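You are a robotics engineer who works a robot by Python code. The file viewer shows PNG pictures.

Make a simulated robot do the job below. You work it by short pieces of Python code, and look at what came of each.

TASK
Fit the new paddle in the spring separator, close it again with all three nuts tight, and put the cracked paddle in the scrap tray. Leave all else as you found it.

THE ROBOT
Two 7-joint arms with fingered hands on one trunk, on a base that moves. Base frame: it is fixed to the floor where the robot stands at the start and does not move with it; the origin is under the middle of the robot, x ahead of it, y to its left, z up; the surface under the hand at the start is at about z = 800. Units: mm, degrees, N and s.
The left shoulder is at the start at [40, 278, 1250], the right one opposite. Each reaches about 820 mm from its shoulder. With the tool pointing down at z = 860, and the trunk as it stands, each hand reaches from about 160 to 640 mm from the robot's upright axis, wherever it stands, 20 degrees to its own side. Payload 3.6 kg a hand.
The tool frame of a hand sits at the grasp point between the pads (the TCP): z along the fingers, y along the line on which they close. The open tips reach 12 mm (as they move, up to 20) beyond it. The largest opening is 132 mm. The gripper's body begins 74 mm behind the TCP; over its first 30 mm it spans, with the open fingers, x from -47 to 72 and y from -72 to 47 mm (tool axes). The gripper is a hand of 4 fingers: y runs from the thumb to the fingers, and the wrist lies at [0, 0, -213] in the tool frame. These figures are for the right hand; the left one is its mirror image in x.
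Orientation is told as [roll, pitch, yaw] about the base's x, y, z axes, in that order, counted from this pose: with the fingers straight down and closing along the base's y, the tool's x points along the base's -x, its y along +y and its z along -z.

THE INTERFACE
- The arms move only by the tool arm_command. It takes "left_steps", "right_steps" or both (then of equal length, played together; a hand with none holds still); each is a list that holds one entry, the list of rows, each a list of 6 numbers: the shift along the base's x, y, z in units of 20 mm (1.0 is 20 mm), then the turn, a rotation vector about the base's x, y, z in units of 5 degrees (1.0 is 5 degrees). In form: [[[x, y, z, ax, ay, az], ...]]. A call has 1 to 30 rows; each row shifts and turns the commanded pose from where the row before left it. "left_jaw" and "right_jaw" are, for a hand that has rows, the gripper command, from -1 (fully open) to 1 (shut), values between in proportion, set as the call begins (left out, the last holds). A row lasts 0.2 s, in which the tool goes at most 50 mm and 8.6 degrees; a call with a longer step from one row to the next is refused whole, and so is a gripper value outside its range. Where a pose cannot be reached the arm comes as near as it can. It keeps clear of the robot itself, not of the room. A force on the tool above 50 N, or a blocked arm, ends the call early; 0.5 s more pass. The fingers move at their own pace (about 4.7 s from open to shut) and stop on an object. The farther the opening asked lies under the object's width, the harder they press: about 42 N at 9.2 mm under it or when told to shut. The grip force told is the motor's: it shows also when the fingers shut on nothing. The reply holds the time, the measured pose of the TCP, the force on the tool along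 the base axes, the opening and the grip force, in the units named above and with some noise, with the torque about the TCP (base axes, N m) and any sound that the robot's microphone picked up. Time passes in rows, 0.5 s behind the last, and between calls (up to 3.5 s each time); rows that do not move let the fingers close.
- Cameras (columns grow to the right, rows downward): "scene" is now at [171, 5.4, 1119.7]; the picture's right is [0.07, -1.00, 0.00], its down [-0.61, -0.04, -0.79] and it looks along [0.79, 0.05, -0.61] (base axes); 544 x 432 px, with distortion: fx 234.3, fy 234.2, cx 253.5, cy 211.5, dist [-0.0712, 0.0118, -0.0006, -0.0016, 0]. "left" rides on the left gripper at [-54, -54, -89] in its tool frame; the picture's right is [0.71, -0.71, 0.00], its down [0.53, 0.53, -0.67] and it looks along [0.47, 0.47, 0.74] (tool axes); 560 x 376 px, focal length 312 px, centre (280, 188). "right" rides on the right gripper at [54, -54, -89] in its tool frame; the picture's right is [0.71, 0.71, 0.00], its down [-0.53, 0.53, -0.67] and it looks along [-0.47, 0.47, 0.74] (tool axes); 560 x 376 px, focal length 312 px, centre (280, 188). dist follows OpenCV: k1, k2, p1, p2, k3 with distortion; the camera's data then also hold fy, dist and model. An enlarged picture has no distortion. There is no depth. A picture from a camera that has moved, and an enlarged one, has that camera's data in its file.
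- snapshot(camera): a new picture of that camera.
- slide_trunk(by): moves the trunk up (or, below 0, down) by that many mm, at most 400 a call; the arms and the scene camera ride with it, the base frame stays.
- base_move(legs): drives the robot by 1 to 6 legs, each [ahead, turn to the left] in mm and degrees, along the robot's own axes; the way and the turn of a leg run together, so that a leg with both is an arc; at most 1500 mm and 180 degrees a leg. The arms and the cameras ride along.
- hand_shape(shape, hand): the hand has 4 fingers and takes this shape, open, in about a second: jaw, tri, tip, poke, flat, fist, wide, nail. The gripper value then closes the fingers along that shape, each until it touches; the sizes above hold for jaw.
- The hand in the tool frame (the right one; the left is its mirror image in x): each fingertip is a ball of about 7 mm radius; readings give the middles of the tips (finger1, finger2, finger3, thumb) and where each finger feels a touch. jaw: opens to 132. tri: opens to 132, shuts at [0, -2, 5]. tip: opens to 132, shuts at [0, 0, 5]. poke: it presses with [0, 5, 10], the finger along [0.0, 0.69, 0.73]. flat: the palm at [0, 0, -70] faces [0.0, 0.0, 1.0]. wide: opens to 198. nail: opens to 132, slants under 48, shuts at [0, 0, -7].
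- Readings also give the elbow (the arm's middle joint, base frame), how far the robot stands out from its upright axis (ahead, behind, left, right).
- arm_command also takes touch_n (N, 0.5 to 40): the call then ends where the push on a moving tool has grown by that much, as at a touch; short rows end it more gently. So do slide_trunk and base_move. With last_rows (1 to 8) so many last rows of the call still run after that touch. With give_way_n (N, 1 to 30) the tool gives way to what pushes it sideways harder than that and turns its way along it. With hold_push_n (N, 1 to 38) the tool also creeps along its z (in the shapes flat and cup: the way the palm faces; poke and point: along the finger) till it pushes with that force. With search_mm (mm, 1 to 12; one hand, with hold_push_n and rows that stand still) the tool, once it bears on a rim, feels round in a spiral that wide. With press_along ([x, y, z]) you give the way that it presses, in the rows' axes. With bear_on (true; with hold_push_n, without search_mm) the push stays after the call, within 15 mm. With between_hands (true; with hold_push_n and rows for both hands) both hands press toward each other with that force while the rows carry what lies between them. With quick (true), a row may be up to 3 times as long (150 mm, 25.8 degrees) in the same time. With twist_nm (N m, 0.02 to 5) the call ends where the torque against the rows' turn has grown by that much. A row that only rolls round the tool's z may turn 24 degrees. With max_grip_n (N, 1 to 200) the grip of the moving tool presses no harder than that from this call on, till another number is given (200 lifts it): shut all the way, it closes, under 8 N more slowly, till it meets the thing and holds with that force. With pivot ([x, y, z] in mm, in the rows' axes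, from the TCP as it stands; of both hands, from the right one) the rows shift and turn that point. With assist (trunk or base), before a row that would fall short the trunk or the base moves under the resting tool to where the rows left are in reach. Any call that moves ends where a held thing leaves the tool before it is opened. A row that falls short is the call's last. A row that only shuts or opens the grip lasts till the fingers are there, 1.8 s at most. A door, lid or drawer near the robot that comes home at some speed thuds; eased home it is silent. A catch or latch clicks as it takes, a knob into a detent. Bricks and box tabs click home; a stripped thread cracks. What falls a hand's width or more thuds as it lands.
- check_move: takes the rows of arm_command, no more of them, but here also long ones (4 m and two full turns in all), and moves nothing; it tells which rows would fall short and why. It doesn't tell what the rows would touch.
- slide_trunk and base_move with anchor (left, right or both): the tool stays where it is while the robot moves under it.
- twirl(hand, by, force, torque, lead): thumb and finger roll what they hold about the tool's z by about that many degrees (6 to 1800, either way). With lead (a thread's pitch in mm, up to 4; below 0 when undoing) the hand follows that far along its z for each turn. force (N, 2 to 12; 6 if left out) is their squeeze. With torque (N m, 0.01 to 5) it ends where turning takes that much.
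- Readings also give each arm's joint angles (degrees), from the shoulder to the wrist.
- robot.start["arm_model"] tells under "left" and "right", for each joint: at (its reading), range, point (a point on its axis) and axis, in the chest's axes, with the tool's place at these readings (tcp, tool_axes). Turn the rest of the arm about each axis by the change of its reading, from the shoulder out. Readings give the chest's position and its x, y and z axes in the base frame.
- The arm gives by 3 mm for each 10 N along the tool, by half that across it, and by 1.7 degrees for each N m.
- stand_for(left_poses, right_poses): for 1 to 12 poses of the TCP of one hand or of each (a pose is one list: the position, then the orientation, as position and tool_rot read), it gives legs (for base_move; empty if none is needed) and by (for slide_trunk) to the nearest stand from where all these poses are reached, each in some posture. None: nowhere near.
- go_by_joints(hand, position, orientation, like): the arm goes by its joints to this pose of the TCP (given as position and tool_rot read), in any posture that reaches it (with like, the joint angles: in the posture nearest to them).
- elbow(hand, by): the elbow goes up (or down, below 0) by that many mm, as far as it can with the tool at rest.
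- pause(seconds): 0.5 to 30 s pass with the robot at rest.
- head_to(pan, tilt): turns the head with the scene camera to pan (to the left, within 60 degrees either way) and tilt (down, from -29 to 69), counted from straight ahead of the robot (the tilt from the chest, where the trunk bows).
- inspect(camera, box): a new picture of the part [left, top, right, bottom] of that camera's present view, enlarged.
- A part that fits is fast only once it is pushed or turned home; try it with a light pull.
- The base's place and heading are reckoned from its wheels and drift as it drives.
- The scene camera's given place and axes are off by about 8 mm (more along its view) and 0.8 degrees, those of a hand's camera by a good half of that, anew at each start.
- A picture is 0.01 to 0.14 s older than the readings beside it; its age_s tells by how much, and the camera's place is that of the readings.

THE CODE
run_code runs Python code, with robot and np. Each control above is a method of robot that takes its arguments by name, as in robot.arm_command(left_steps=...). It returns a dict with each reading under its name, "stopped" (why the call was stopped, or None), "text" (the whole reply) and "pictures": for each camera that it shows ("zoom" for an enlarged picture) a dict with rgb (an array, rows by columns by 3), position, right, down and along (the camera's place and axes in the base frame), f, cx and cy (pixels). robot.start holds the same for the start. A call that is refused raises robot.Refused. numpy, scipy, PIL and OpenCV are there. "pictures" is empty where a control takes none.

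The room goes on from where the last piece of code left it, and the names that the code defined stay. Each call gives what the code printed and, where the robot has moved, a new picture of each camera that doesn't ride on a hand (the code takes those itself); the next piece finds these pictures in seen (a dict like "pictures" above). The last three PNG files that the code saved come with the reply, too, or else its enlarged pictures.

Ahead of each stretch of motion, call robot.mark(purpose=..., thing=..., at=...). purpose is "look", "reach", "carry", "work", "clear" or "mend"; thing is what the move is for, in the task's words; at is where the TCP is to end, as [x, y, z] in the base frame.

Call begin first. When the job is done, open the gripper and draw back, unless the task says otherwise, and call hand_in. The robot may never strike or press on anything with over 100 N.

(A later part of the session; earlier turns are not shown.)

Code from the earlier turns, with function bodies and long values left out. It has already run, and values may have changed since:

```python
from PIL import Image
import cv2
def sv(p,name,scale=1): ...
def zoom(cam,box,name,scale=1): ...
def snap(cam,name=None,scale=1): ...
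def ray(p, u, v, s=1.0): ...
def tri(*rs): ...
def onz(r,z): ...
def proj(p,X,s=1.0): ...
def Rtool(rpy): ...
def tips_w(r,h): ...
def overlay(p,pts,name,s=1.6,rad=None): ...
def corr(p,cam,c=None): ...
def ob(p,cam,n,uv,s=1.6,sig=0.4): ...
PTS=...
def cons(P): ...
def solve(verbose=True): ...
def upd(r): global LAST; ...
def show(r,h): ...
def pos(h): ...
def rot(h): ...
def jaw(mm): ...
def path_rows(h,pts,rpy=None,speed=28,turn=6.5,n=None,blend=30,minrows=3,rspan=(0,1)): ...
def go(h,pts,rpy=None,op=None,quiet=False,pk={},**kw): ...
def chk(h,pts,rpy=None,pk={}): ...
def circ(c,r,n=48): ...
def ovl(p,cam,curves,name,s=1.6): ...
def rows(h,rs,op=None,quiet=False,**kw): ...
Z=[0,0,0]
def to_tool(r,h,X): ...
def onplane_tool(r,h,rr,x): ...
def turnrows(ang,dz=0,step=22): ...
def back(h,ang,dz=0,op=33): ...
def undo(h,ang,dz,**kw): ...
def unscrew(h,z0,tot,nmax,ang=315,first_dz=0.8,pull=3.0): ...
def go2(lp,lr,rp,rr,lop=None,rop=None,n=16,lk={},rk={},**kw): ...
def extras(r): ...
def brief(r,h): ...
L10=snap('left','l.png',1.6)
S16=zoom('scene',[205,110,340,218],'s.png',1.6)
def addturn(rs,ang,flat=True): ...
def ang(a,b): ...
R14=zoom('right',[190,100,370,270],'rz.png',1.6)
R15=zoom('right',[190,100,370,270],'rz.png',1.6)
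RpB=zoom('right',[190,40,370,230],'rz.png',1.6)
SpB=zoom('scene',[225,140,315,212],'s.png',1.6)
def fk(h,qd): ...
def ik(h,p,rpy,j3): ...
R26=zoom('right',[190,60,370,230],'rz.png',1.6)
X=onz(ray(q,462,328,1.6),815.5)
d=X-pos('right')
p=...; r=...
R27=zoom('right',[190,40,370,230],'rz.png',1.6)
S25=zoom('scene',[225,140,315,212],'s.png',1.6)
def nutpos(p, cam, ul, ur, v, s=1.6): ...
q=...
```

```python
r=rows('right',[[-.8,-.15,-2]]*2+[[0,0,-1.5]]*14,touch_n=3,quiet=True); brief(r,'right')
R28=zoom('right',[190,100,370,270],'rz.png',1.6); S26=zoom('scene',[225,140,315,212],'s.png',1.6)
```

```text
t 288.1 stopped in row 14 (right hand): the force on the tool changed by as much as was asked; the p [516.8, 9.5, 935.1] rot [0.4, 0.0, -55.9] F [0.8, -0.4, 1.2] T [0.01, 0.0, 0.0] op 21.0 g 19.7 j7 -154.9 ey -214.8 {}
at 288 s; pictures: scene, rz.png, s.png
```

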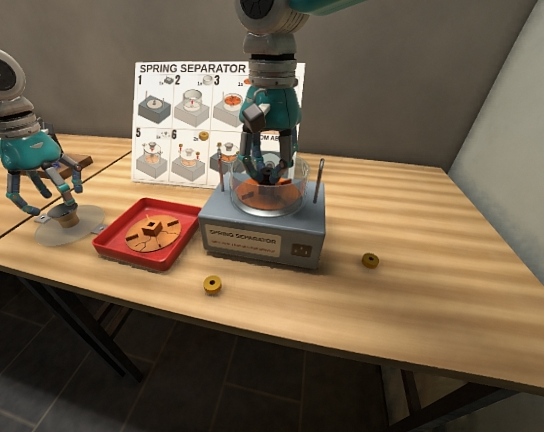

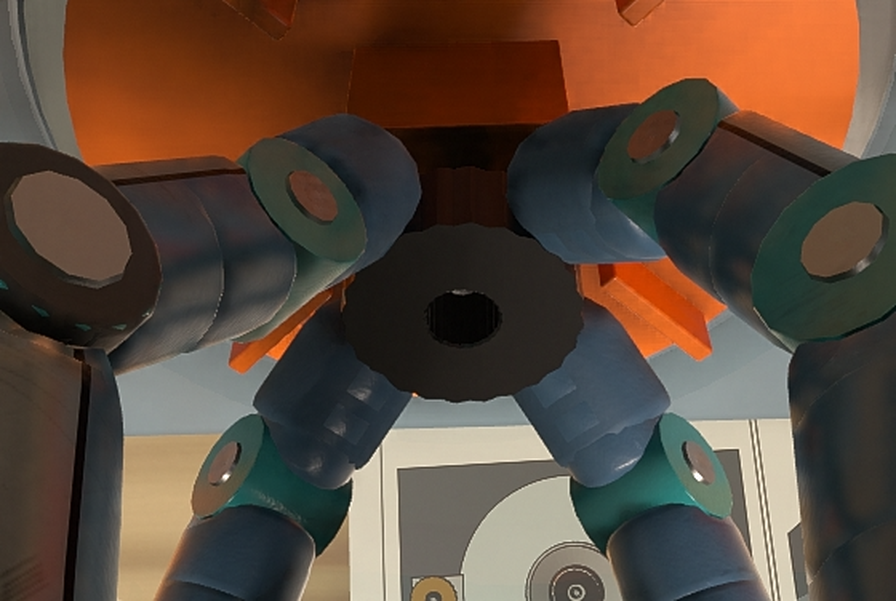

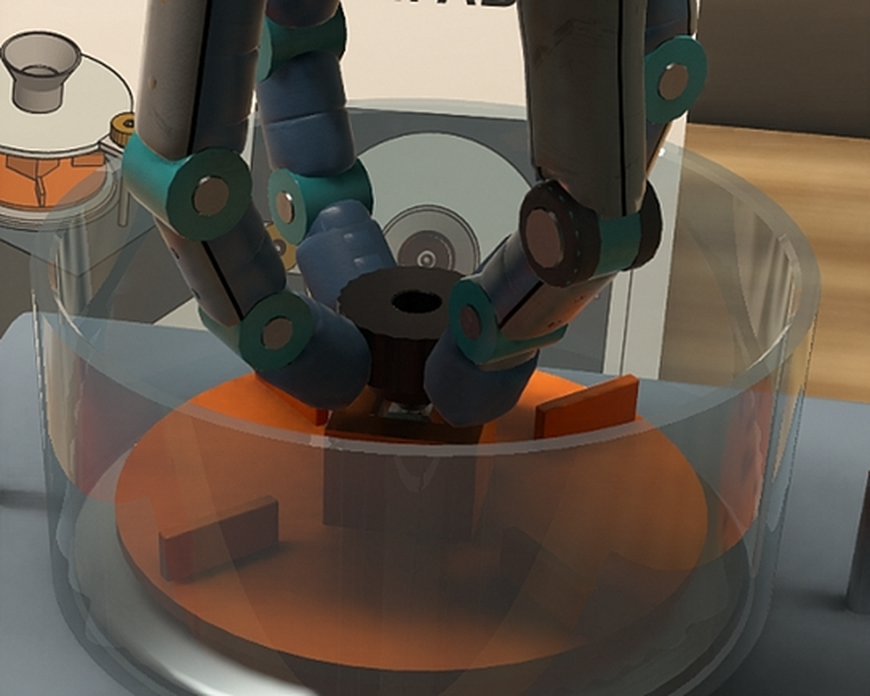

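```python
robot.mark(purpose='work',thing='black paddle nut',at=[519,9.5,930])
r=rows('right',[[0,0,-.6]]+turnrows(-315,-1.2,step=18)+[Z,Z],twist_nm=.18,quiet=True); brief(r,'right'); inB=315
R29=zoom('right',[230,140,330,230],'rz0.png',1.2)
def doup(h,ang,dz,step=22,tw=.18,**kw):
    r=rows(h,[Z,Z,Z]+turnrows(-ang,dz,step),op=0,quiet=True,twist_nm=tw,**kw); brief(r,h); return r
if not r['stopped']:
    r=back('right',315,0)
    r=doup('right',315,-.9); inB+=315
R30=zoom('right',[230,140,330,230],'rz.png',1.2); S26=zoom('scene',[225,140,315,212],'s.png',1.6)
```

```text
t 293.0  p [519.0, 8.7, 932.1] rot [0.2, 0.0, -11.3] F [0.35, -0.3, 3.47] T [-0.03, 0.01, 0.07] op 21.4 g 19.8 j7 157.3 ey -197.5 {}
t 297.8  p [518.1, 9.8, 931.6] rot [0.1, -0.2, -56.0] F [-0.3, -0.1, 0.1] T [-0.01, -0.01, 0.03] op 33.1 g 0.0 j7 -155.2 ey -214.3 {}
t 303.1  p [518.2, 8.3, 929.6] rot [-0.1, -0.3, -11.2] F [-0.3, -2.3, 0.5] T [-0.05, 0.02, 0.06] op 22.5 g 20.0 j7 157.5 ey -199.5 {}
at 303 s; pictures: scene, rz0.png, rz.png, s.png
```

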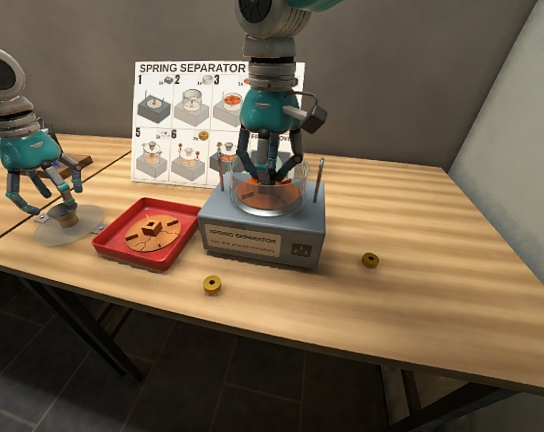

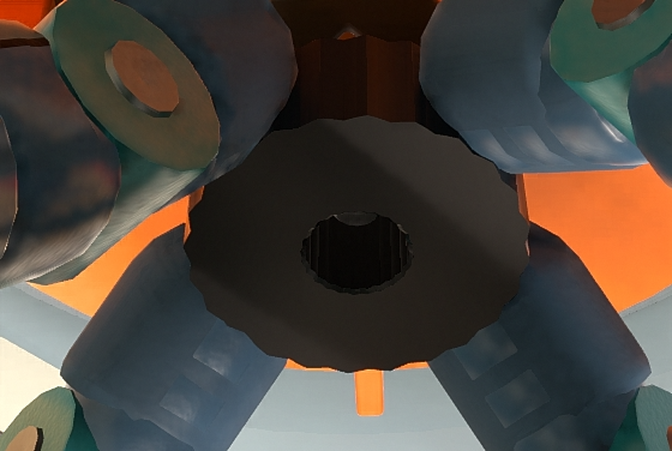

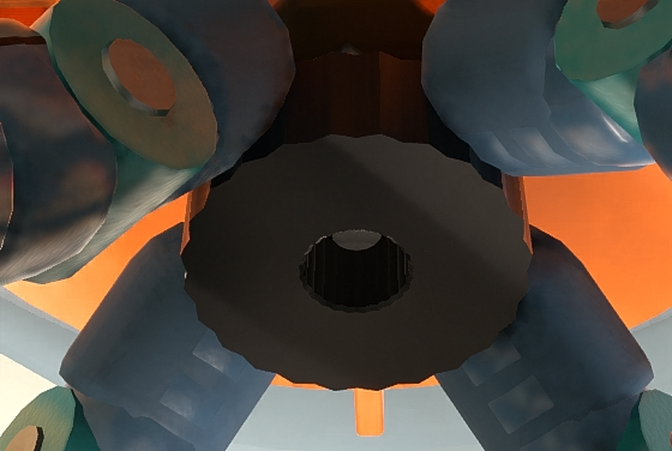

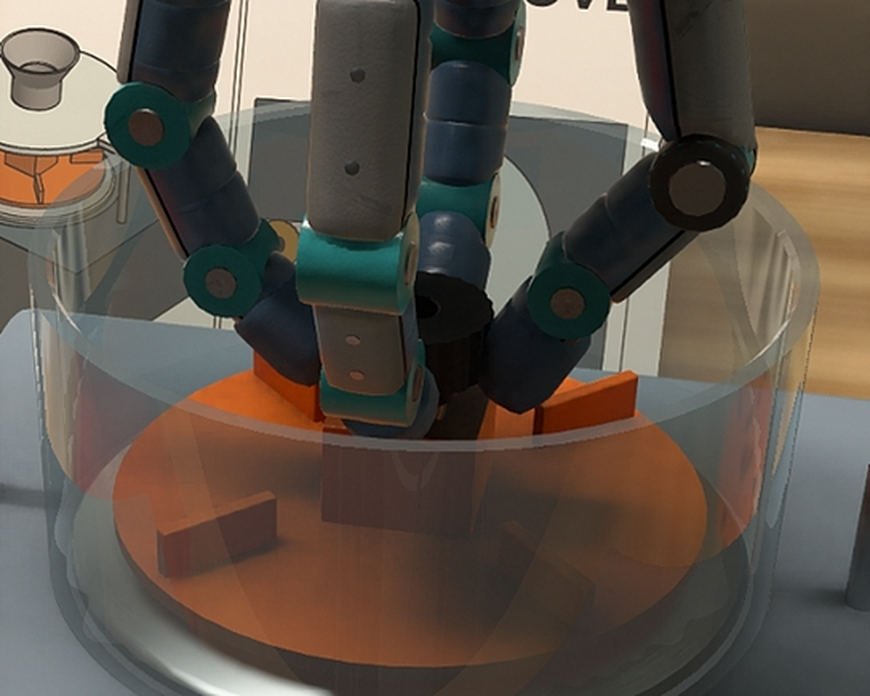

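```python
r=back('right',315,2.3)
r=doup('right',315,-.9); inB+=315
if not r['stopped']:
    r=back('right',315,0.2)
    r=doup('right',315,-.9,step=18,tw=.15); inB+=315
R30=zoom('right',[190,100,370,270],'rz.png',1.6)
```

```text
t 307.8  p [518.4, 9.9, 933.9] rot [0.0, -0.1, -56.0] F [-0.7, 0.3, 0.1] T [-0.01, 0.01, 0.02] op 31.8 g 0.1 j7 -155.1 ey -214.7 {}
t 312.6  p [517.8, 9.6, 931.4] rot [0.3, 0.1, -11.0] F [-1.6, -1.8, -0.7] T [-0.02, 0.03, 0.05] op 22.3 g 19.9 j7 157.2 ey -198.8 {}
t 317.3  p [518.0, 9.8, 931.2] rot [0.1, 0.0, -55.9] F [0.2, -0.2, 0.3] T [-0.02, -0.03, -0.02] op 32.4 g 0.1 j7 -155.5 ey -214.5 {}
t 322.8  p [517.3, 9.2, 929.4] rot [0.2, -0.1, -11.1] F [-1.0, -1.1, -0.6] T [-0.02, -0.01, 0.03] op 22.7 g 19.9 j7 157.6 ey -199.9 {}
at 323 s; pictures: scene, rz.png
```

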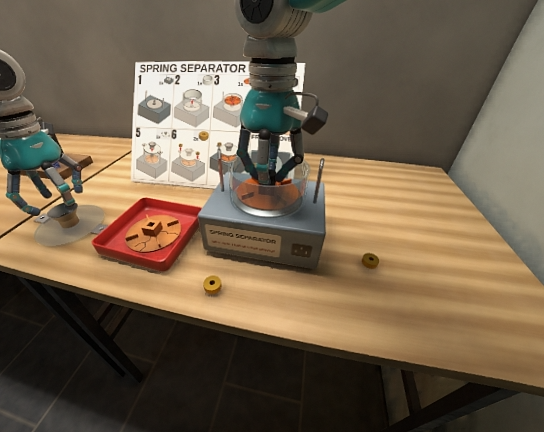

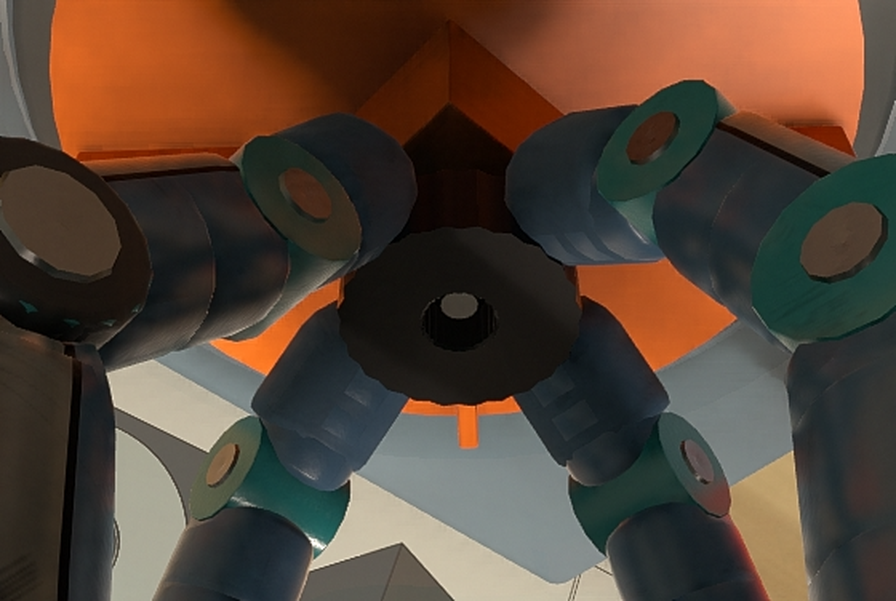

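```python
r=back('right',315,1.3)
r=rows('right',[Z,Z,Z]+[[0,0,-.02,0,0,-8]]*27,op=0,twist_nm=.13,quiet=True); brief(r,'right'); print(r['stopped'])
R31=zoom('right',[190,100,370,270],'rz.png',1.6); S27=zoom('scene',[225,140,315,212],'s.png',1.6)
```

```text
t 327.5  p [518.7, 9.3, 932.9] rot [0.2, 0.0, -55.9] F [-0.1, -0.4, -0.1] T [-0.03, 0.01, 0.0] op 32.4 g 0.1 j7 -155.3 ey -214.3 {}
t 334.8  p [518.9, 8.5, 933.7] rot [0.3, 0.0, 88.2] F [0.4, -2.6, 0.3] T [-0.04, -0.04, 0.11] op 20.1 g 20.4 j7 59.2 ey -206.4 {}
None
at 335 s; pictures: scene, rz.png, s.png
```

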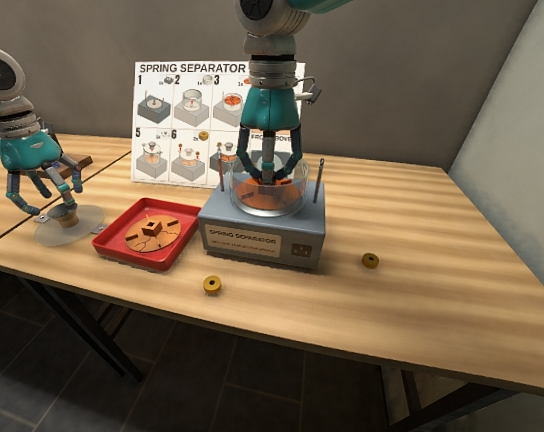

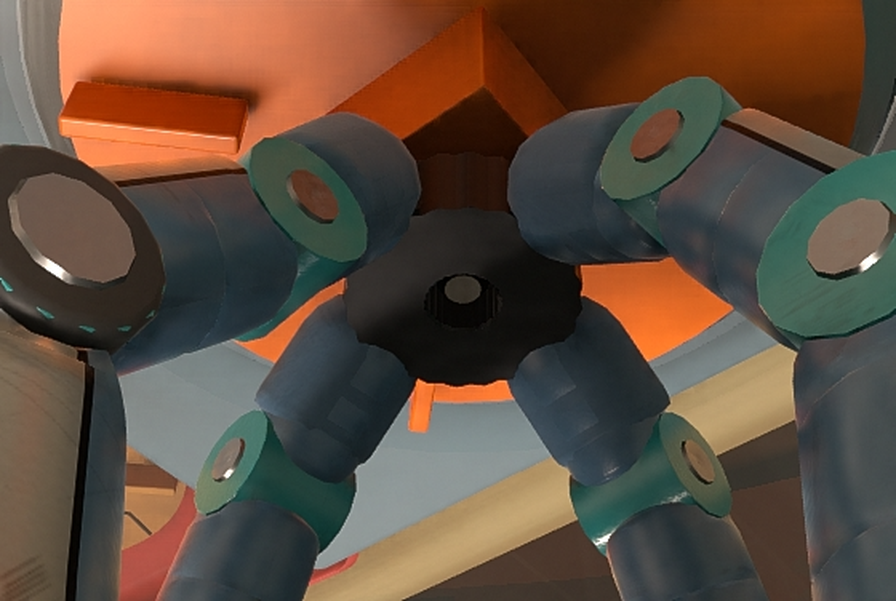

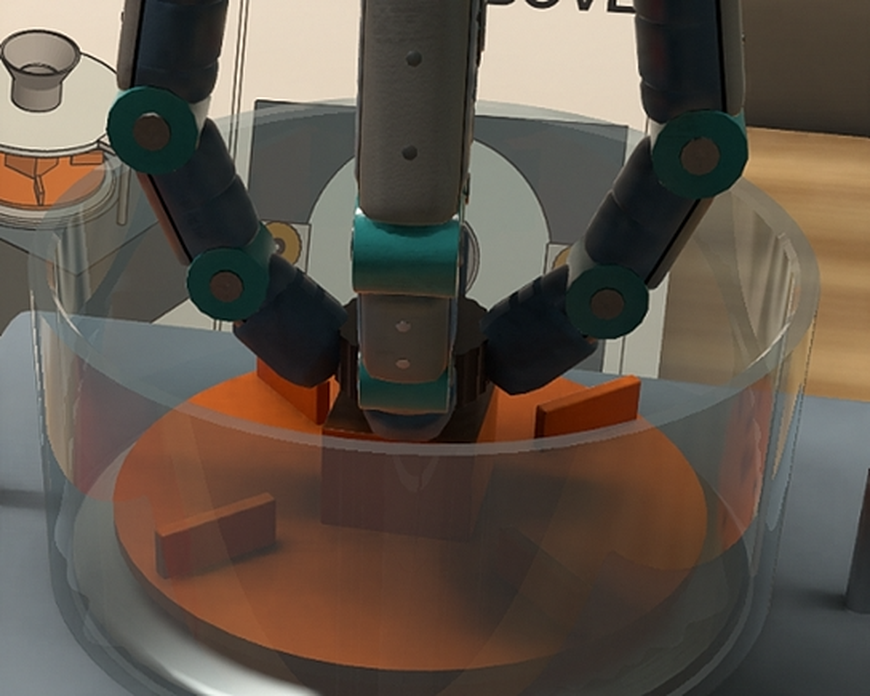

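```python
def bright(p,g=.5): return (255*(p['rgb']/255.)**g).astype(np.uint8)
def close(h): return robot.inspect(camera=h,box=[240,140,330,220])['pictures']['zoom']
ims=[close('right')]
for i in range(2):
    r=rows('right',[[0,0,0,0,0,-3]]*2,twist_nm=.15,quiet=True); brief(r,'right'); ims.append(close('right'))
    if r['right_wrist_torque'][2]>.22 or r['stopped']: break
Image.fromarray(np.vstack([bright(p) for p in ims])).save('seq.png')
```

```text
t 335.7  p [519.0, 8.5, 933.6] rot [0.5, 0.0, 82.0] F [0.4, -3.2, 0.5] T [0.02, 0.01, 0.14] op 20.2 g 19.7 j7 64.8 ey -204.8 {}
t 336.6  p [518.9, 8.5, 933.6] rot [0.3, 0.0, 76.2] F [0.6, -3.3, 0.0] T [0.05, -0.02, 0.16] op 20.2 g 19.7 j7 70.9 ey -204.0 {}
at 337 s; pictures: scene, seq.png
```

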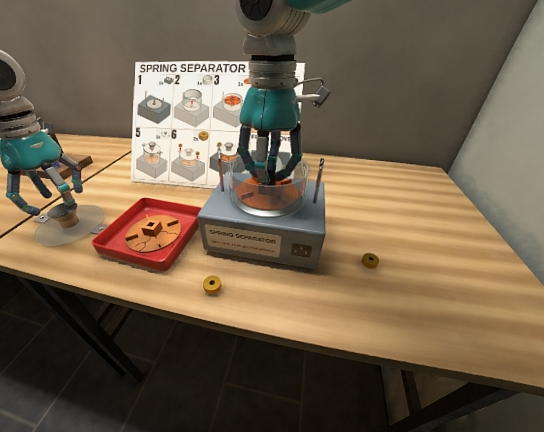

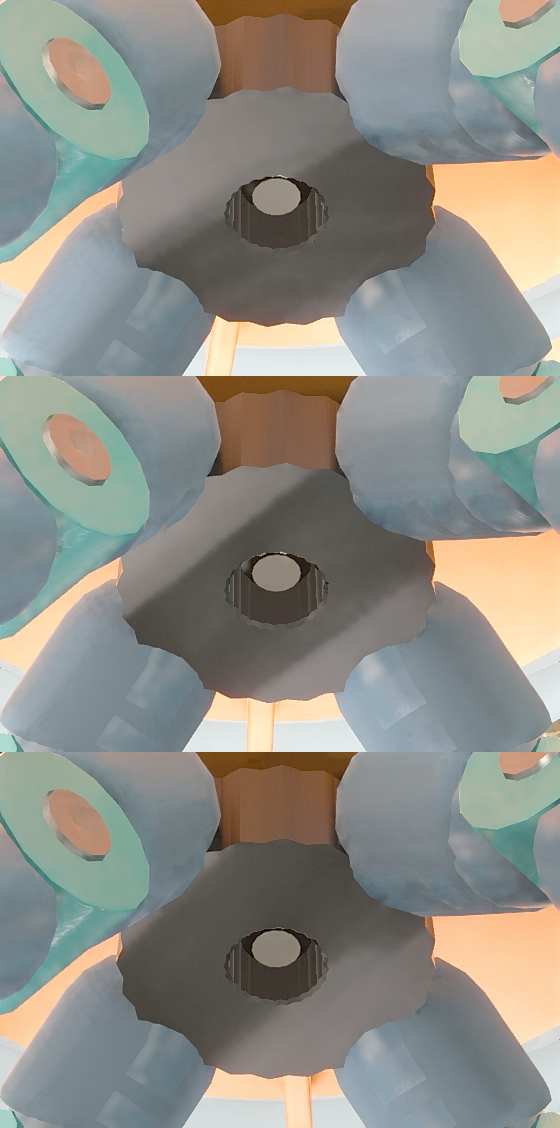

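```python
for a in (7,3):
    r=rows('right',[[0,0,0,0,0,a]],quiet=True); brief(r,'right')
r=rows('right',[[0,0,0,0,0,-4]]*3,quiet=True); brief(r,'right')
```

```text
t 337.3  p [518.9, 8.5, 933.5] rot [0.4, 0.1, 82.7] F [-0.5, -3.8, 0.4] T [0.02, -0.06, -0.12] op 20.2 g 20.7 j7 64.3 ey -202.4 {}
t 338.0  p [519.0, 8.4, 933.5] rot [0.5, -0.1, 85.5] F [0.0, -0.3, 0.1] T [0.03, -0.01, -0.12] op 20.1 g 19.9 j7 61.3 ey -205.0 {}
t 339.1  p [518.9, 8.4, 933.5] rot [0.4, -0.2, 74.2] F [0.7, -0.5, 0.5] T [0.08, 0.03, 0.16] op 20.0 g 20.1 j7 72.7 ey -208.7 {}
at 339 s; pictures: scene
```

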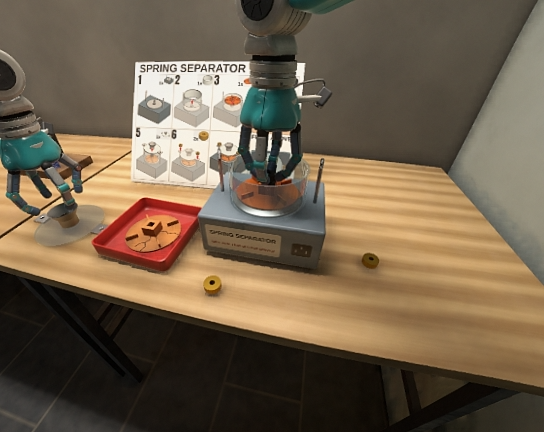

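```python
R32=robot.inspect(camera='right',box=[190,100,370,270])['pictures']['zoom']
tiles=[]
for p,(u,v) in [(R14,(472,304)),(R15,(463,311)),(R30,(459,321)),(R32,(463,301))]:
    u=int(round(u/1.6));v=int(round(v/1.6))
    tiles.append(cv2.resize(bright(p,.4)[v-28:v+28,u-35:u+35],None,fx=7,fy=7,interpolation=cv2.INTER_CUBIC))
Image.fromarray(np.vstack([np.hstack(tiles[:2]),np.hstack(tiles[2:])])).save('seq.png')
```

```text
at 339 s; pictures: seq.png
```

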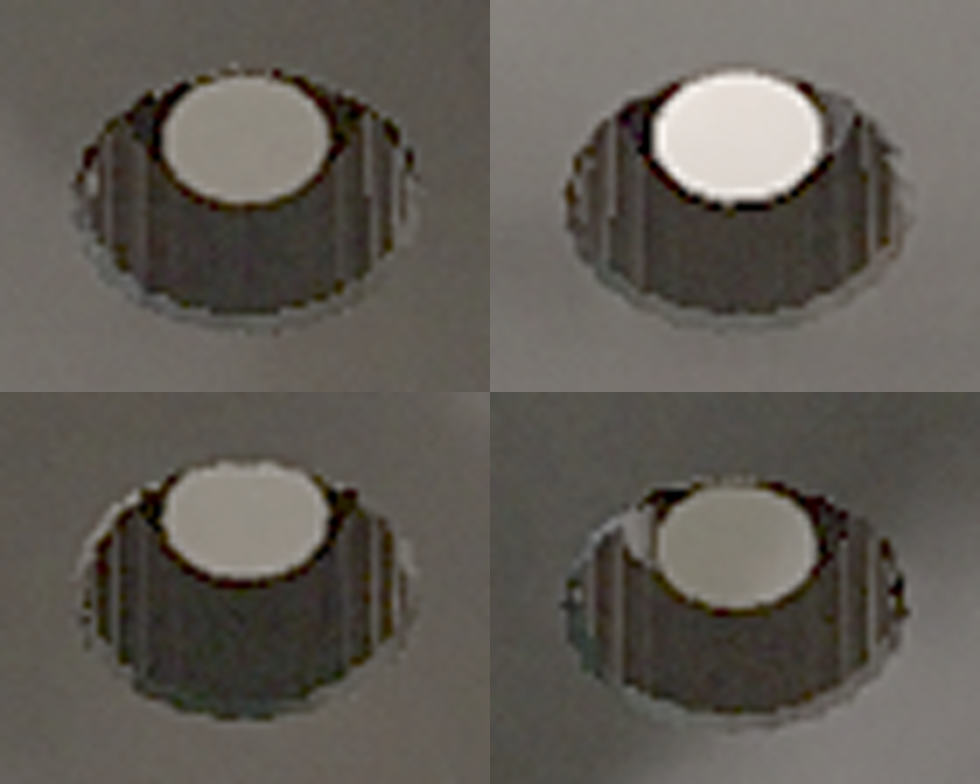

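```python
L16=snap('left','l.png',1.6); print(pos('left'),rot('left'))
```

```text
[514.7 411.  868.8] [ 0.3 -0.2 66.8]
at 339 s; pictures: l.png
```

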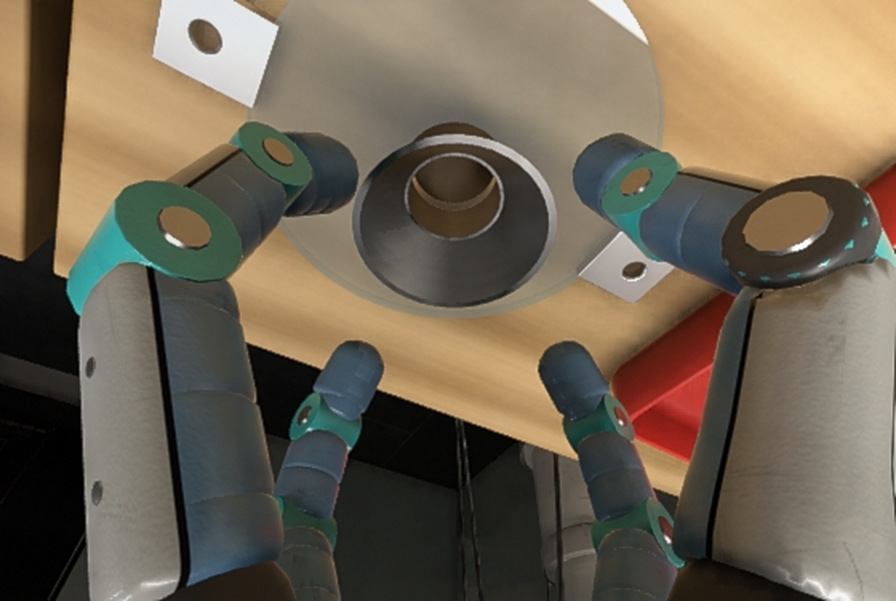

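```python
q=corr(L16,'left'); a=onz(ray(q,205,36,1.6),806);b=onz(ray(q,634,270,1.6),806); c=(a+b)/2; print(a,b,c,ang(a,b),np.linalg.norm(a-b),ang(PTS['nutL'],PTS['nutR']))
robot.mark(purpose='clear',thing='black paddle nut',at=[505,-150,995])
r=rows('right',[Z,Z],op=37,quiet=True); brief(r,'right')
robot.mark(purpose='reach',thing='lid',at=[c[0],c[1],821])
p=pos('right')
lr=path_rows('left',[[c[0],c[1],858],[c[0],c[1],820.8]],[0,0,66.6],n=11,blend=4)
rr=addturn(path_rows('right',[[p[0],p[1],995]],None,n=11),82)
r=upd(robot.arm_command(left_steps=[lr],right_steps=[rr])); brief(r,'left'); brief(r,'right')
L17=snap('left','l0.png',1.6)
R33=zoom('right',[150,0,430,240],'rz.png',1.6)
```

```text
[525.  490.8 806. ] [501.3 334.7 806. ] [513.2 412.7 806. ] 81.36529382744789 157.86036850352494 81.50285744839891
t 340.4  p [518.9, 8.5, 934.1] rot [0.4, -0.1, 74.0] F [0.12, -0.11, -0.33] T [0.0, 0.0, 0.02] op 35.4 g 0.1 j7 72.9 ey -204.5 {}
t 343.0  p [510.7, 413.7, 821.8] rot [0.3, -0.2, 66.8] F [-0.4, 0.4, 0.2] T [0.02, -0.01, 0.02] op 67.7 g 0.0 j7 -1.5 ey 485.6 {}
t 343.0  p [517.5, 7.8, 993.9] rot [0.5, -0.2, 156.0] F [-0.9, 0.6, 0.3] T [-0.02, 0.0, -0.01] op 35.3 g 0.0 j7 -6.8 ey -219.1 {}
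at 343 s; pictures: scene, l0.png, rz.png
```

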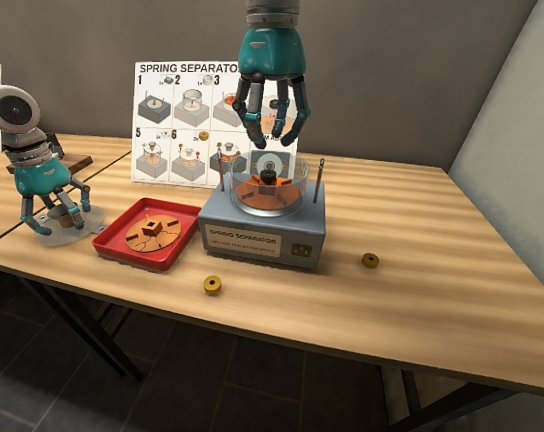

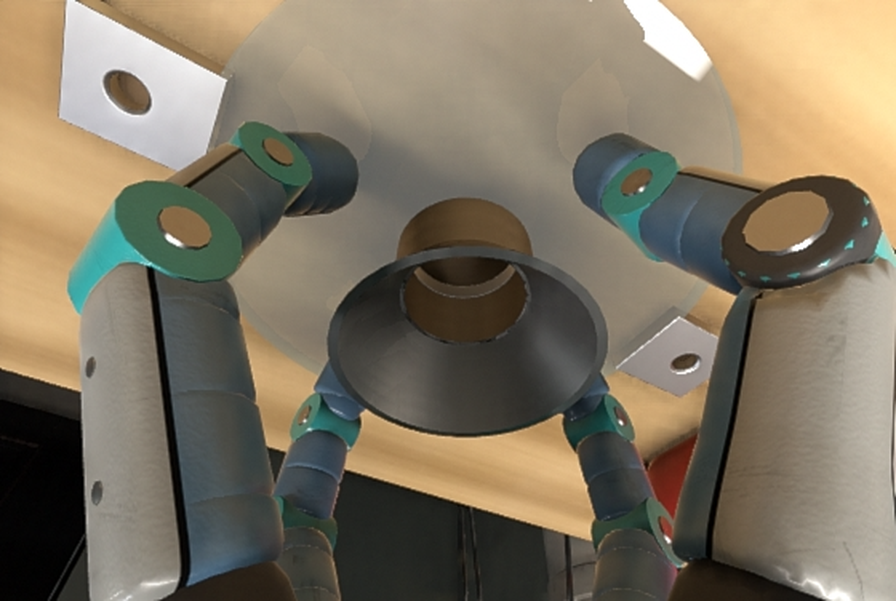

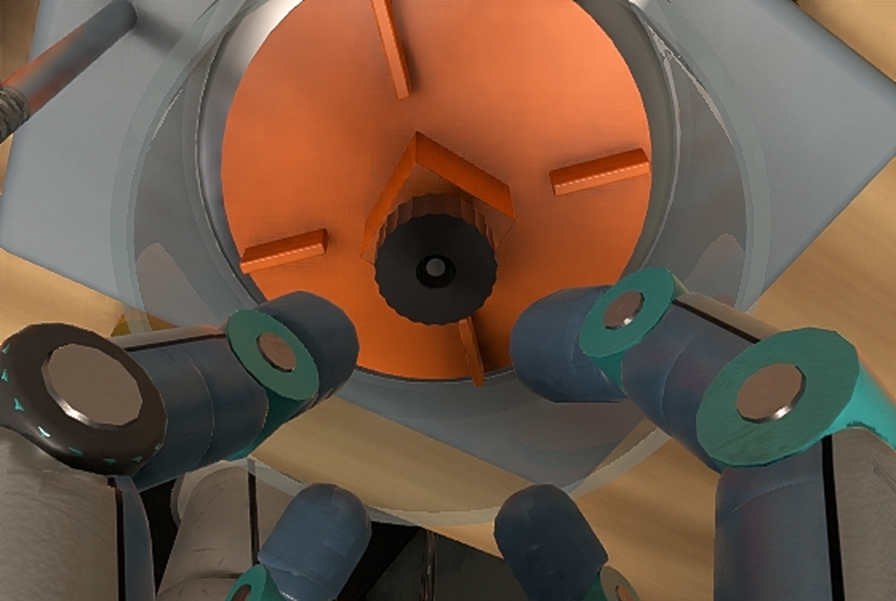

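```python
lr=[[.6/20,-1.5/20,-.7/20,0,0,0]]+[[0]*6]*9
rr=addturn(path_rows('right',[[507,-152,990]],None,n=10),72)
r=upd(robot.arm_command(left_steps=[lr],right_steps=[rr],left_jaw=1,max_grip_n=20)); brief(r,'left'); brief(r,'right'); print(r['left_touch'])
robot.mark(purpose='carry',thing='lid',at=[517.5,8.8,963])
if 27<r['left_opening']<36 and not r['stopped'] and not extras(r):
    p=pos('left')
    r=go2([[p[0],p[1],1003],[517.3,8.7,1012],[517.3,8.7,992]],[0.1,0.2,66.8],[[482,-167,885],[452,-167.6,862],[452,-167.6,836]],[0,0,-58],n=26,lk=dict(blend=70),rk=dict(blend=30,rspan=(0,.5)))
L18=snap('left','l.png',1.6); rl18=r
S28=zoom('scene',[205,110,340,218],'s.png',1.6)
R34=zoom('right',[190,60,370,230],'rz.png',1.6)
```

```text
t 345.4  p [512.2, 412.0, 819.6] rot [0.3, -0.2, 66.8] F [0.6, 0.3, -0.4] T [0.03, 0.01, 0.01] op 29.5 g 15.5 j7 -1.6 ey 480.4 {}
t 345.4  p [509.5, -151.0, 991.1] rot [0.3, -0.1, -131.8] F [0.0, 0.0, 0.2] T [0.05, 0.01, 0.02] op 35.3 g 0.2 j7 -78.9 ey -373.2 {}
[[-19.6, 0.5, 4.9], [-1.3, 18.0, 4.9], [14.7, 1.0, 4.3], [-1.0, -16.0, 4.5]]
t 351.1  p [517.8, 9.8, 991.8] rot [-0.4, 0.5, 66.8] F [1.0, -0.1, -1.5] T [0.0, 0.0, 0.0] op 28.8 g 20.4 j7 37.6 ey 247.4 {}
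t 351.1  p [449.9, -167.6, 835.0] rot [-0.3, 0.3, -58.3] F [-1.1, 0.8, 0.8] T [0.05, 0.02, 0.01] op 35.3 g 0.1 j7 -143.8 ey -386.2 {}
at 351 s; pictures: scene, l.png, s.png, rz.png
```

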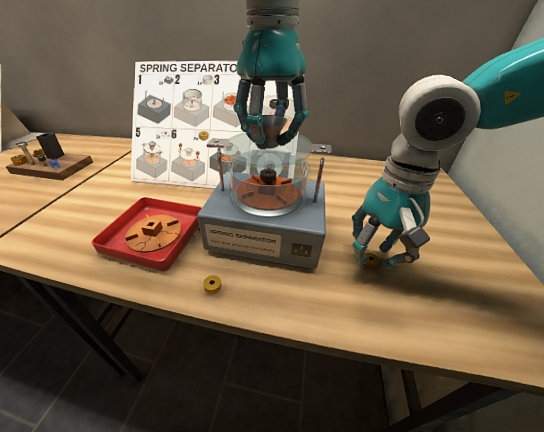

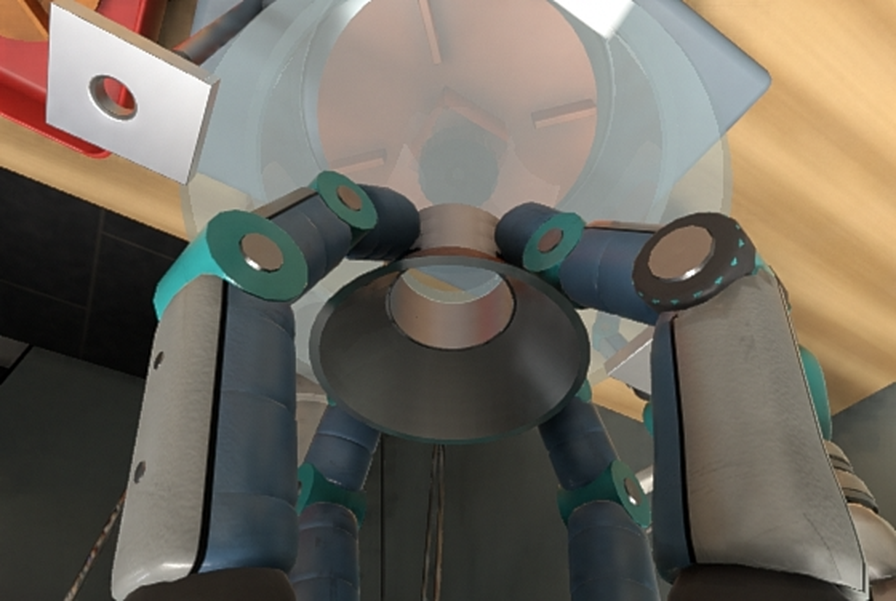

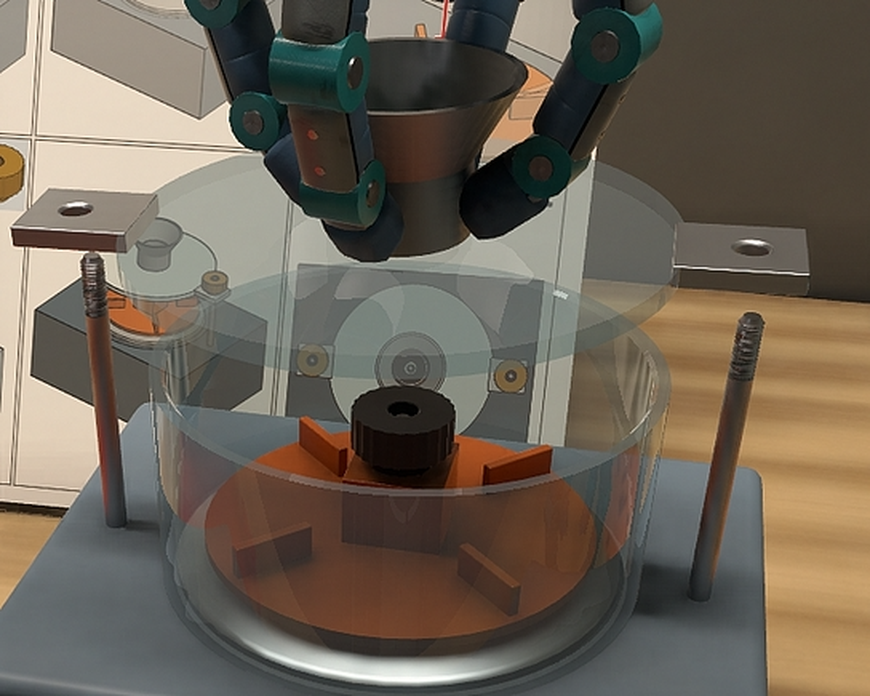

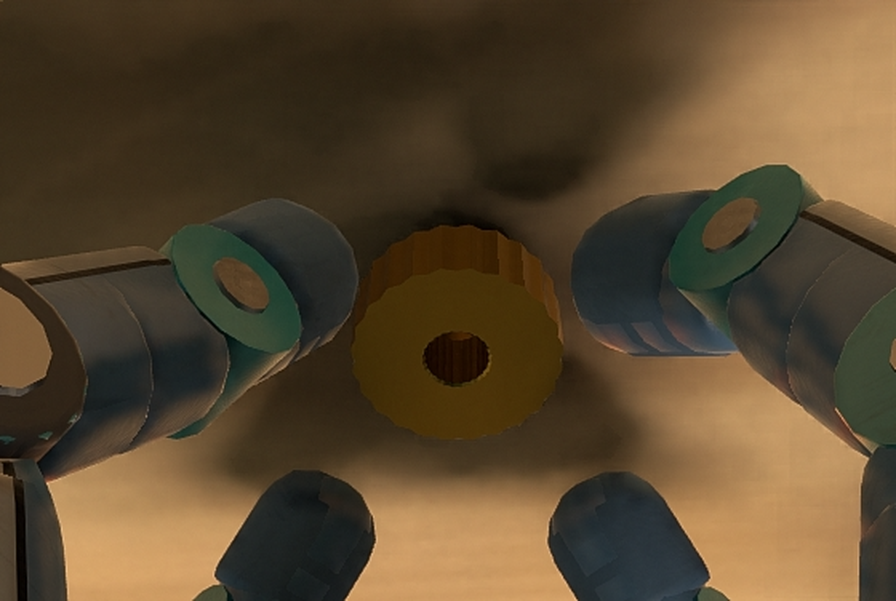

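```python
for lp,sp,hl,hs,hr,bl,bs,fl,tl_,tr_ in [(L10,S16,(118,92),(80,218),(753,274),(462,167),(403,424),(457,344),(94,272),(748,335)),(L18,S28,(113,97),(75,209),(750,247),(458,172),(404,409),(450,349),(91,256),(751,316))]:
    q=corr(lp,'left');qs=corr(sp,'scene')
    H,e=tri(ray(q,*hl,1.6),ray(qs,*hs,1.6)); B,e2=tri(ray(q,*bl,1.6),ray(qs,*bs,1.6))
    o,d=ray(qs,*hr,1.6); HR=o+d*(H[0]-23.6-o[0])/d[0]
    print('holeL',H,e,'black',B,e2,'rel',H-B,'holeR',HR,'tips',onz(ray(qs,*tl_,1.6),964.2),onz(ray(qs,*tr_,1.6),964.2))
```

```text
holeL [530.9  89.2 977.3] [1.1, 1.1] black [520.2   8.4 930.1] [0.5, 0.5] rel [10.7 80.8 47.2] holeR [507.3 -68.8 978.1] tips [530.2  87.8 964.2] [505.3 -69.8 964.2]
holeL [530.8  90.1 975.1] [1.3, 1.3] black [520.5   8.6 929.8] [0.3, 0.3] rel [10.3 81.4 45.3] holeR [507.2 -66.9 980.1] tips [529.8  88.2 964.2] [506.1 -69.7 964.2]
at 351 s; pictures: none, as the robot has not moved
```

```python
r=rows('left',[[-.1,-1.05,-2,.7,-.15,0]]*2+[[0,0,-2]]*15,touch_n=4)
L19=snap('left','l.png',1.6)
S29=zoom('scene',[205,110,340,218],'s.png',1.6)
```

```text
t 354.8 stopped: stopped in row 16 (left hand): the force on the tool changed by as much as was asked; the commanded pose now lies on the row's line, as far along as the tool got
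   left_position [516.8, 6.9, 964.3]
   left_tool_rot [0.0, -1.0, 66.9]
   left_force [0.2, 0.0, -1.2]
   left_wrist_torque [-0.02, 0.03, 0.0]
   left_opening 29.3
   left_grip_force 19.9
   left_fingertips [[-23.1, -0.4, 5.1], [-0.2, 21.6, 5.1], [18.8, 0.3, 5.2], [0.4, -19.7, 4.4]]
   left_touch [[-19.0, 0.9, 4.4], [-0.7, 18.9, 5.3], [15.2, 1.1, 5.5], [-0.7, -15.8, 4.3]]
   left_joint angles [81.4, 12.8, -70.5, 58.7, -100.8, 87.8, 37.2]
   left_elbow [350.2, 237.5, 1195.2]
  * left joints allow a turn about the tool's z of [210.0, -140.0]
  * stopped in row 16 (left hand) the force on the tool changed by as much as was asked; the commanded pose now lies on the row's line, as far along as the tool got
at 355 s; pictures: scene, l.png, s.png
```

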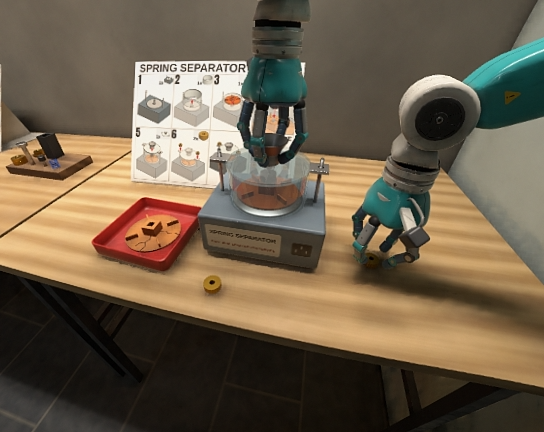

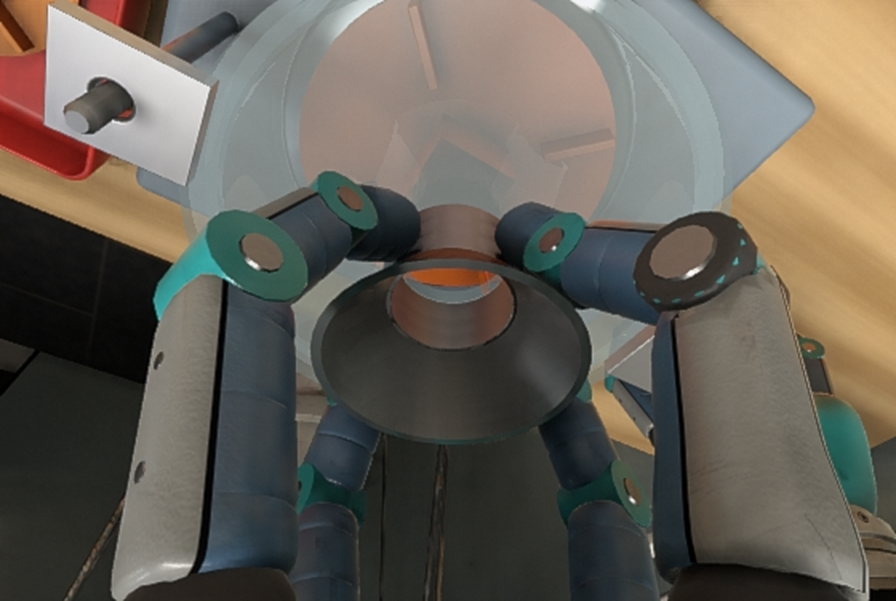

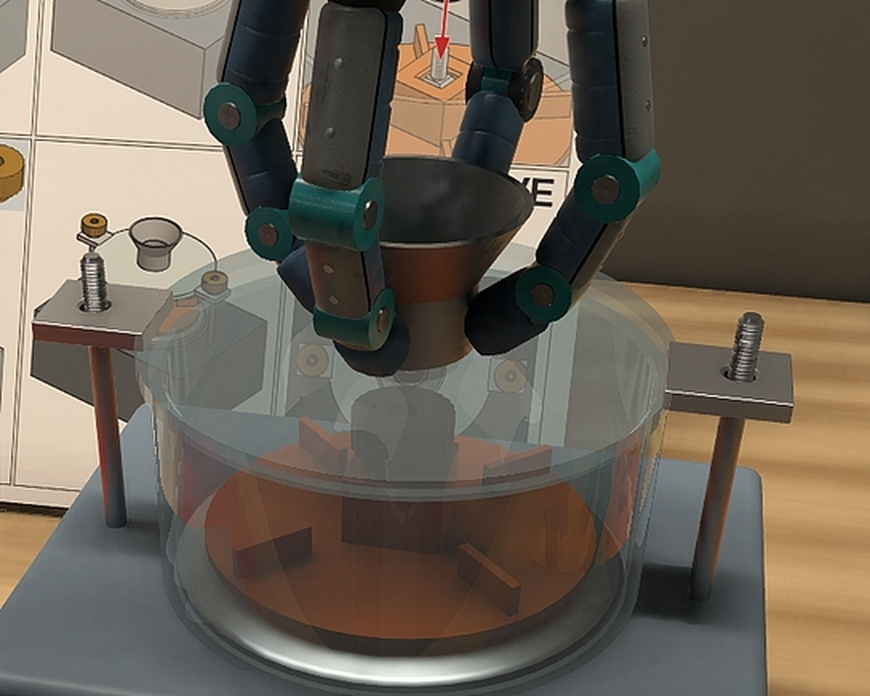

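```python
R34=zoom('right',[190,60,370,230],'rz.png',1.6)
q=corr(R34,'right'); X=onz(ray(q,457,358,1.6),816); d=X-pos('right'); print(X,d)
r=rows('left',[[0,0,-1.5]],quiet=True); brief(r,'left')
robot.mark(purpose='reach',thing='right brass nut',at=[451,-168,815.5])
lr=[[0]*6]*8
rr=path_rows('right',[pos('right')+[d[0]*.7,d[1]*.7,-6],[pos('right')[0]+d[0]*.7,pos('right')[1]+d[1]*.7,815.8]],[0,0,-58],n=8,blend=2)
r=upd(robot.arm_command(left_steps=[lr],right_steps=[rr],left_jaw=jaw(68))); brief(r,'left'); brief(r,'right')
R35=zoom('right',[190,100,370,270],'rz.png',1.6)
S30=zoom('scene',[205,110,340,218],'s.png',1.6)
L20=snap('left','l.png',1.6)
```

```text
[ 449.5 -167.6  816. ] [ -0.3   0.1 -19.1]
t 355.5  p [518.4, 6.0, 963.5] rot [0.1, -1.0, 66.9] F [1.9, -0.3, 0.4] T [0.0, 0.06, -0.02] op 29.8 g 19.5 j7 37.0 ey 237.7 {}
t 358.4  p [518.2, 5.9, 963.5] rot [0.0, -1.0, 66.9] F [-0.7, 0.5, 0.4] T [0.01, -0.01, 0.01] op 67.8 g 0.0 j7 37.2 ey 237.7 {}
t 358.4  p [449.9, -166.8, 817.1] rot [0.1, -0.1, -58.3] F [-0.8, -0.6, -0.2] T [0.01, 0.0, -0.01] op 35.3 g 0.0 j7 -143.8 ey -380.6 {}
at 358 s; pictures: scene, rz.png, s.png, l.png
```

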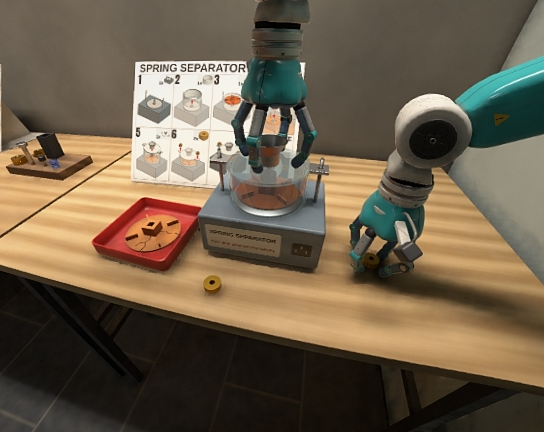

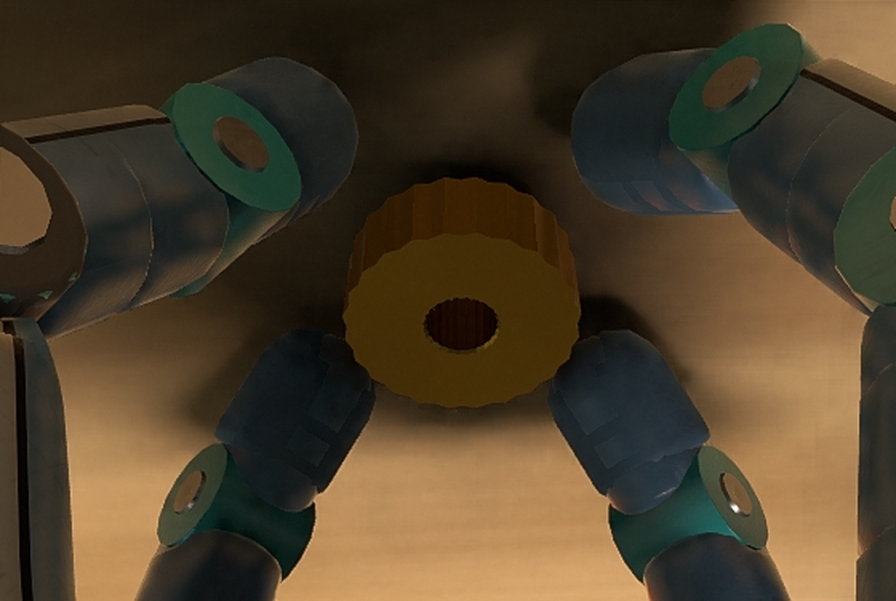

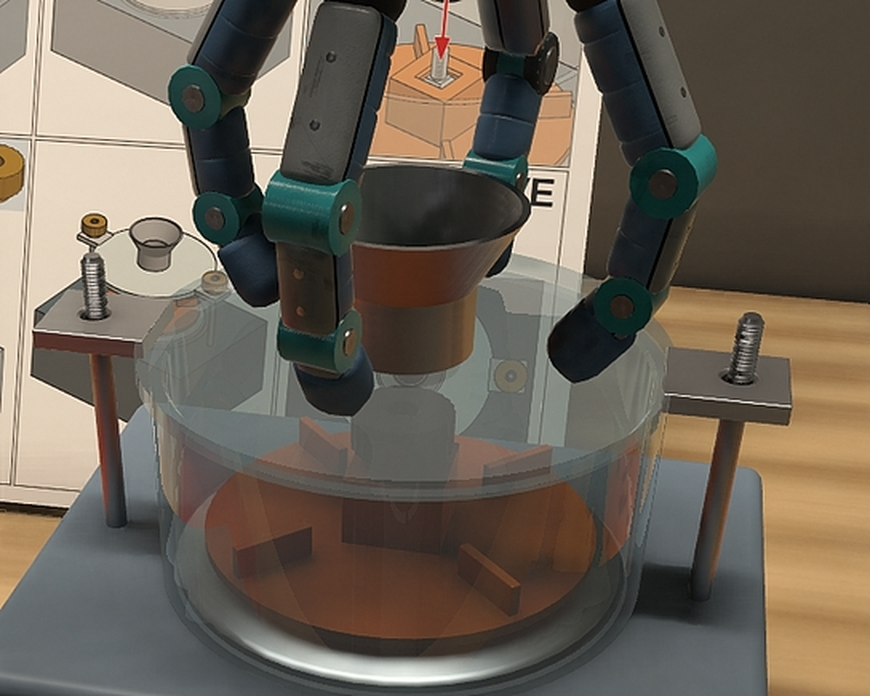

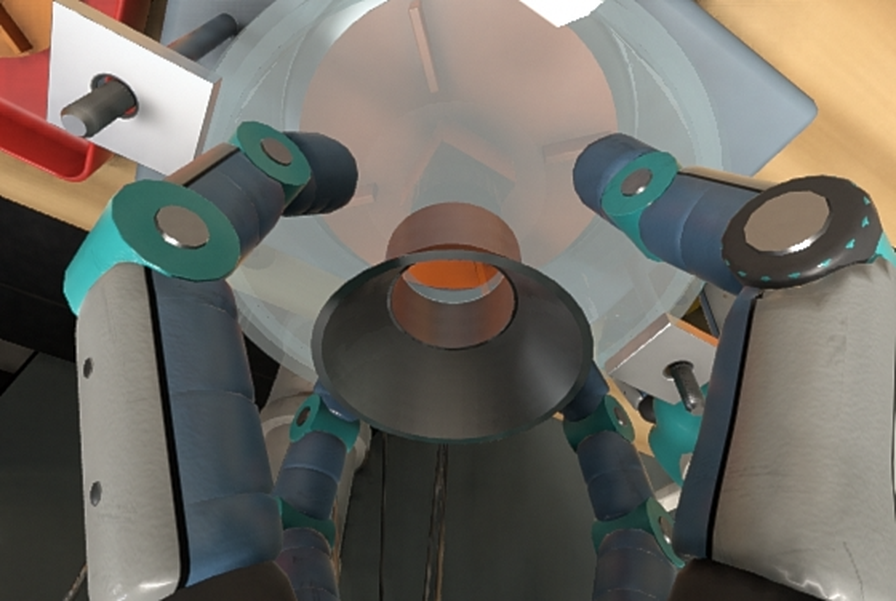

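```python
p=pos('left')
lr=path_rows('left',[[p[0]-1,p[1]+1.5,975],[p[0]-1,p[1]+1.5,1006]],[0,0,67],n=5,blend=3)
rr=[[2.2/20,-.5/20,-.8/20,0,0,0]]+[[0]*6]*4
r=upd(robot.arm_command(left_steps=[lr],right_steps=[rr],right_jaw=1)); brief(r,'left'); brief(r,'right'); print(r.get('right_touch'))
robot.mark(purpose='carry',thing='right brass nut',at=[506,-70,968])
if 19<r['right_opening']<28 and not r['stopped'] and not extras(r):
    p=pos('right')
    r=go2([[512,12,1018],[389.5,85,1010],[389.5,84.5,836]],[0,0,135],[[p[0],p[1],845],[500,-155,930],[505,-145,1004],[506,-70,1004],[506,-70,987]],[0,0,-57],lop=36,n=20,lk=dict(blend=40,rspan=(.05,.6)),rk=dict(blend=25))
R36=zoom('right',[190,40,370,230],'rz.png',1.6); S31=zoom('scene',[275,115,365,187],'s.png',1.6)
L21=zoom('left',[190,60,370,230],'lz.png',1.6)
```

```text
t 359.8  p [516.0, 9.5, 1004.9] rot [0.1, 0.2, 66.8] F [-0.3, 0.0, 0.1] T [0.04, 0.02, 0.04] op 67.8 g 0.1 j7 38.1 ey 246.8 {}
t 359.8  p [449.3, -167.5, 816.2] rot [0.1, -0.1, -58.3] F [0.8, 0.1, 0.7] T [0.0, -0.01, 0.05] op 21.4 g 14.2 j7 -144.3 ey -380.6 {}
[[13.9, 0.1, 4.6], [1.1, 13.2, 5.0], [-11.3, 0.6, 4.6], [-0.4, -13.0, 5.0]]
t 364.3  p [389.9, 83.3, 836.6] rot [0.1, -0.1, 135.0] F [0.2, 0.0, 0.2] T [-0.01, -0.01, -0.01] op 36.7 g 0.0 j7 123.6 ey 353.0 {}
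t 364.3  p [508.5, -70.1, 985.7] rot [0.0, 0.0, -56.9] F [-0.6, 0.0, 0.6] T [0.03, 0.03, -0.01] op 21.4 g 13.9 j7 -150.3 ey -306.4 {}
at 364 s; pictures: scene, rz.png, s.png, lz.png
```

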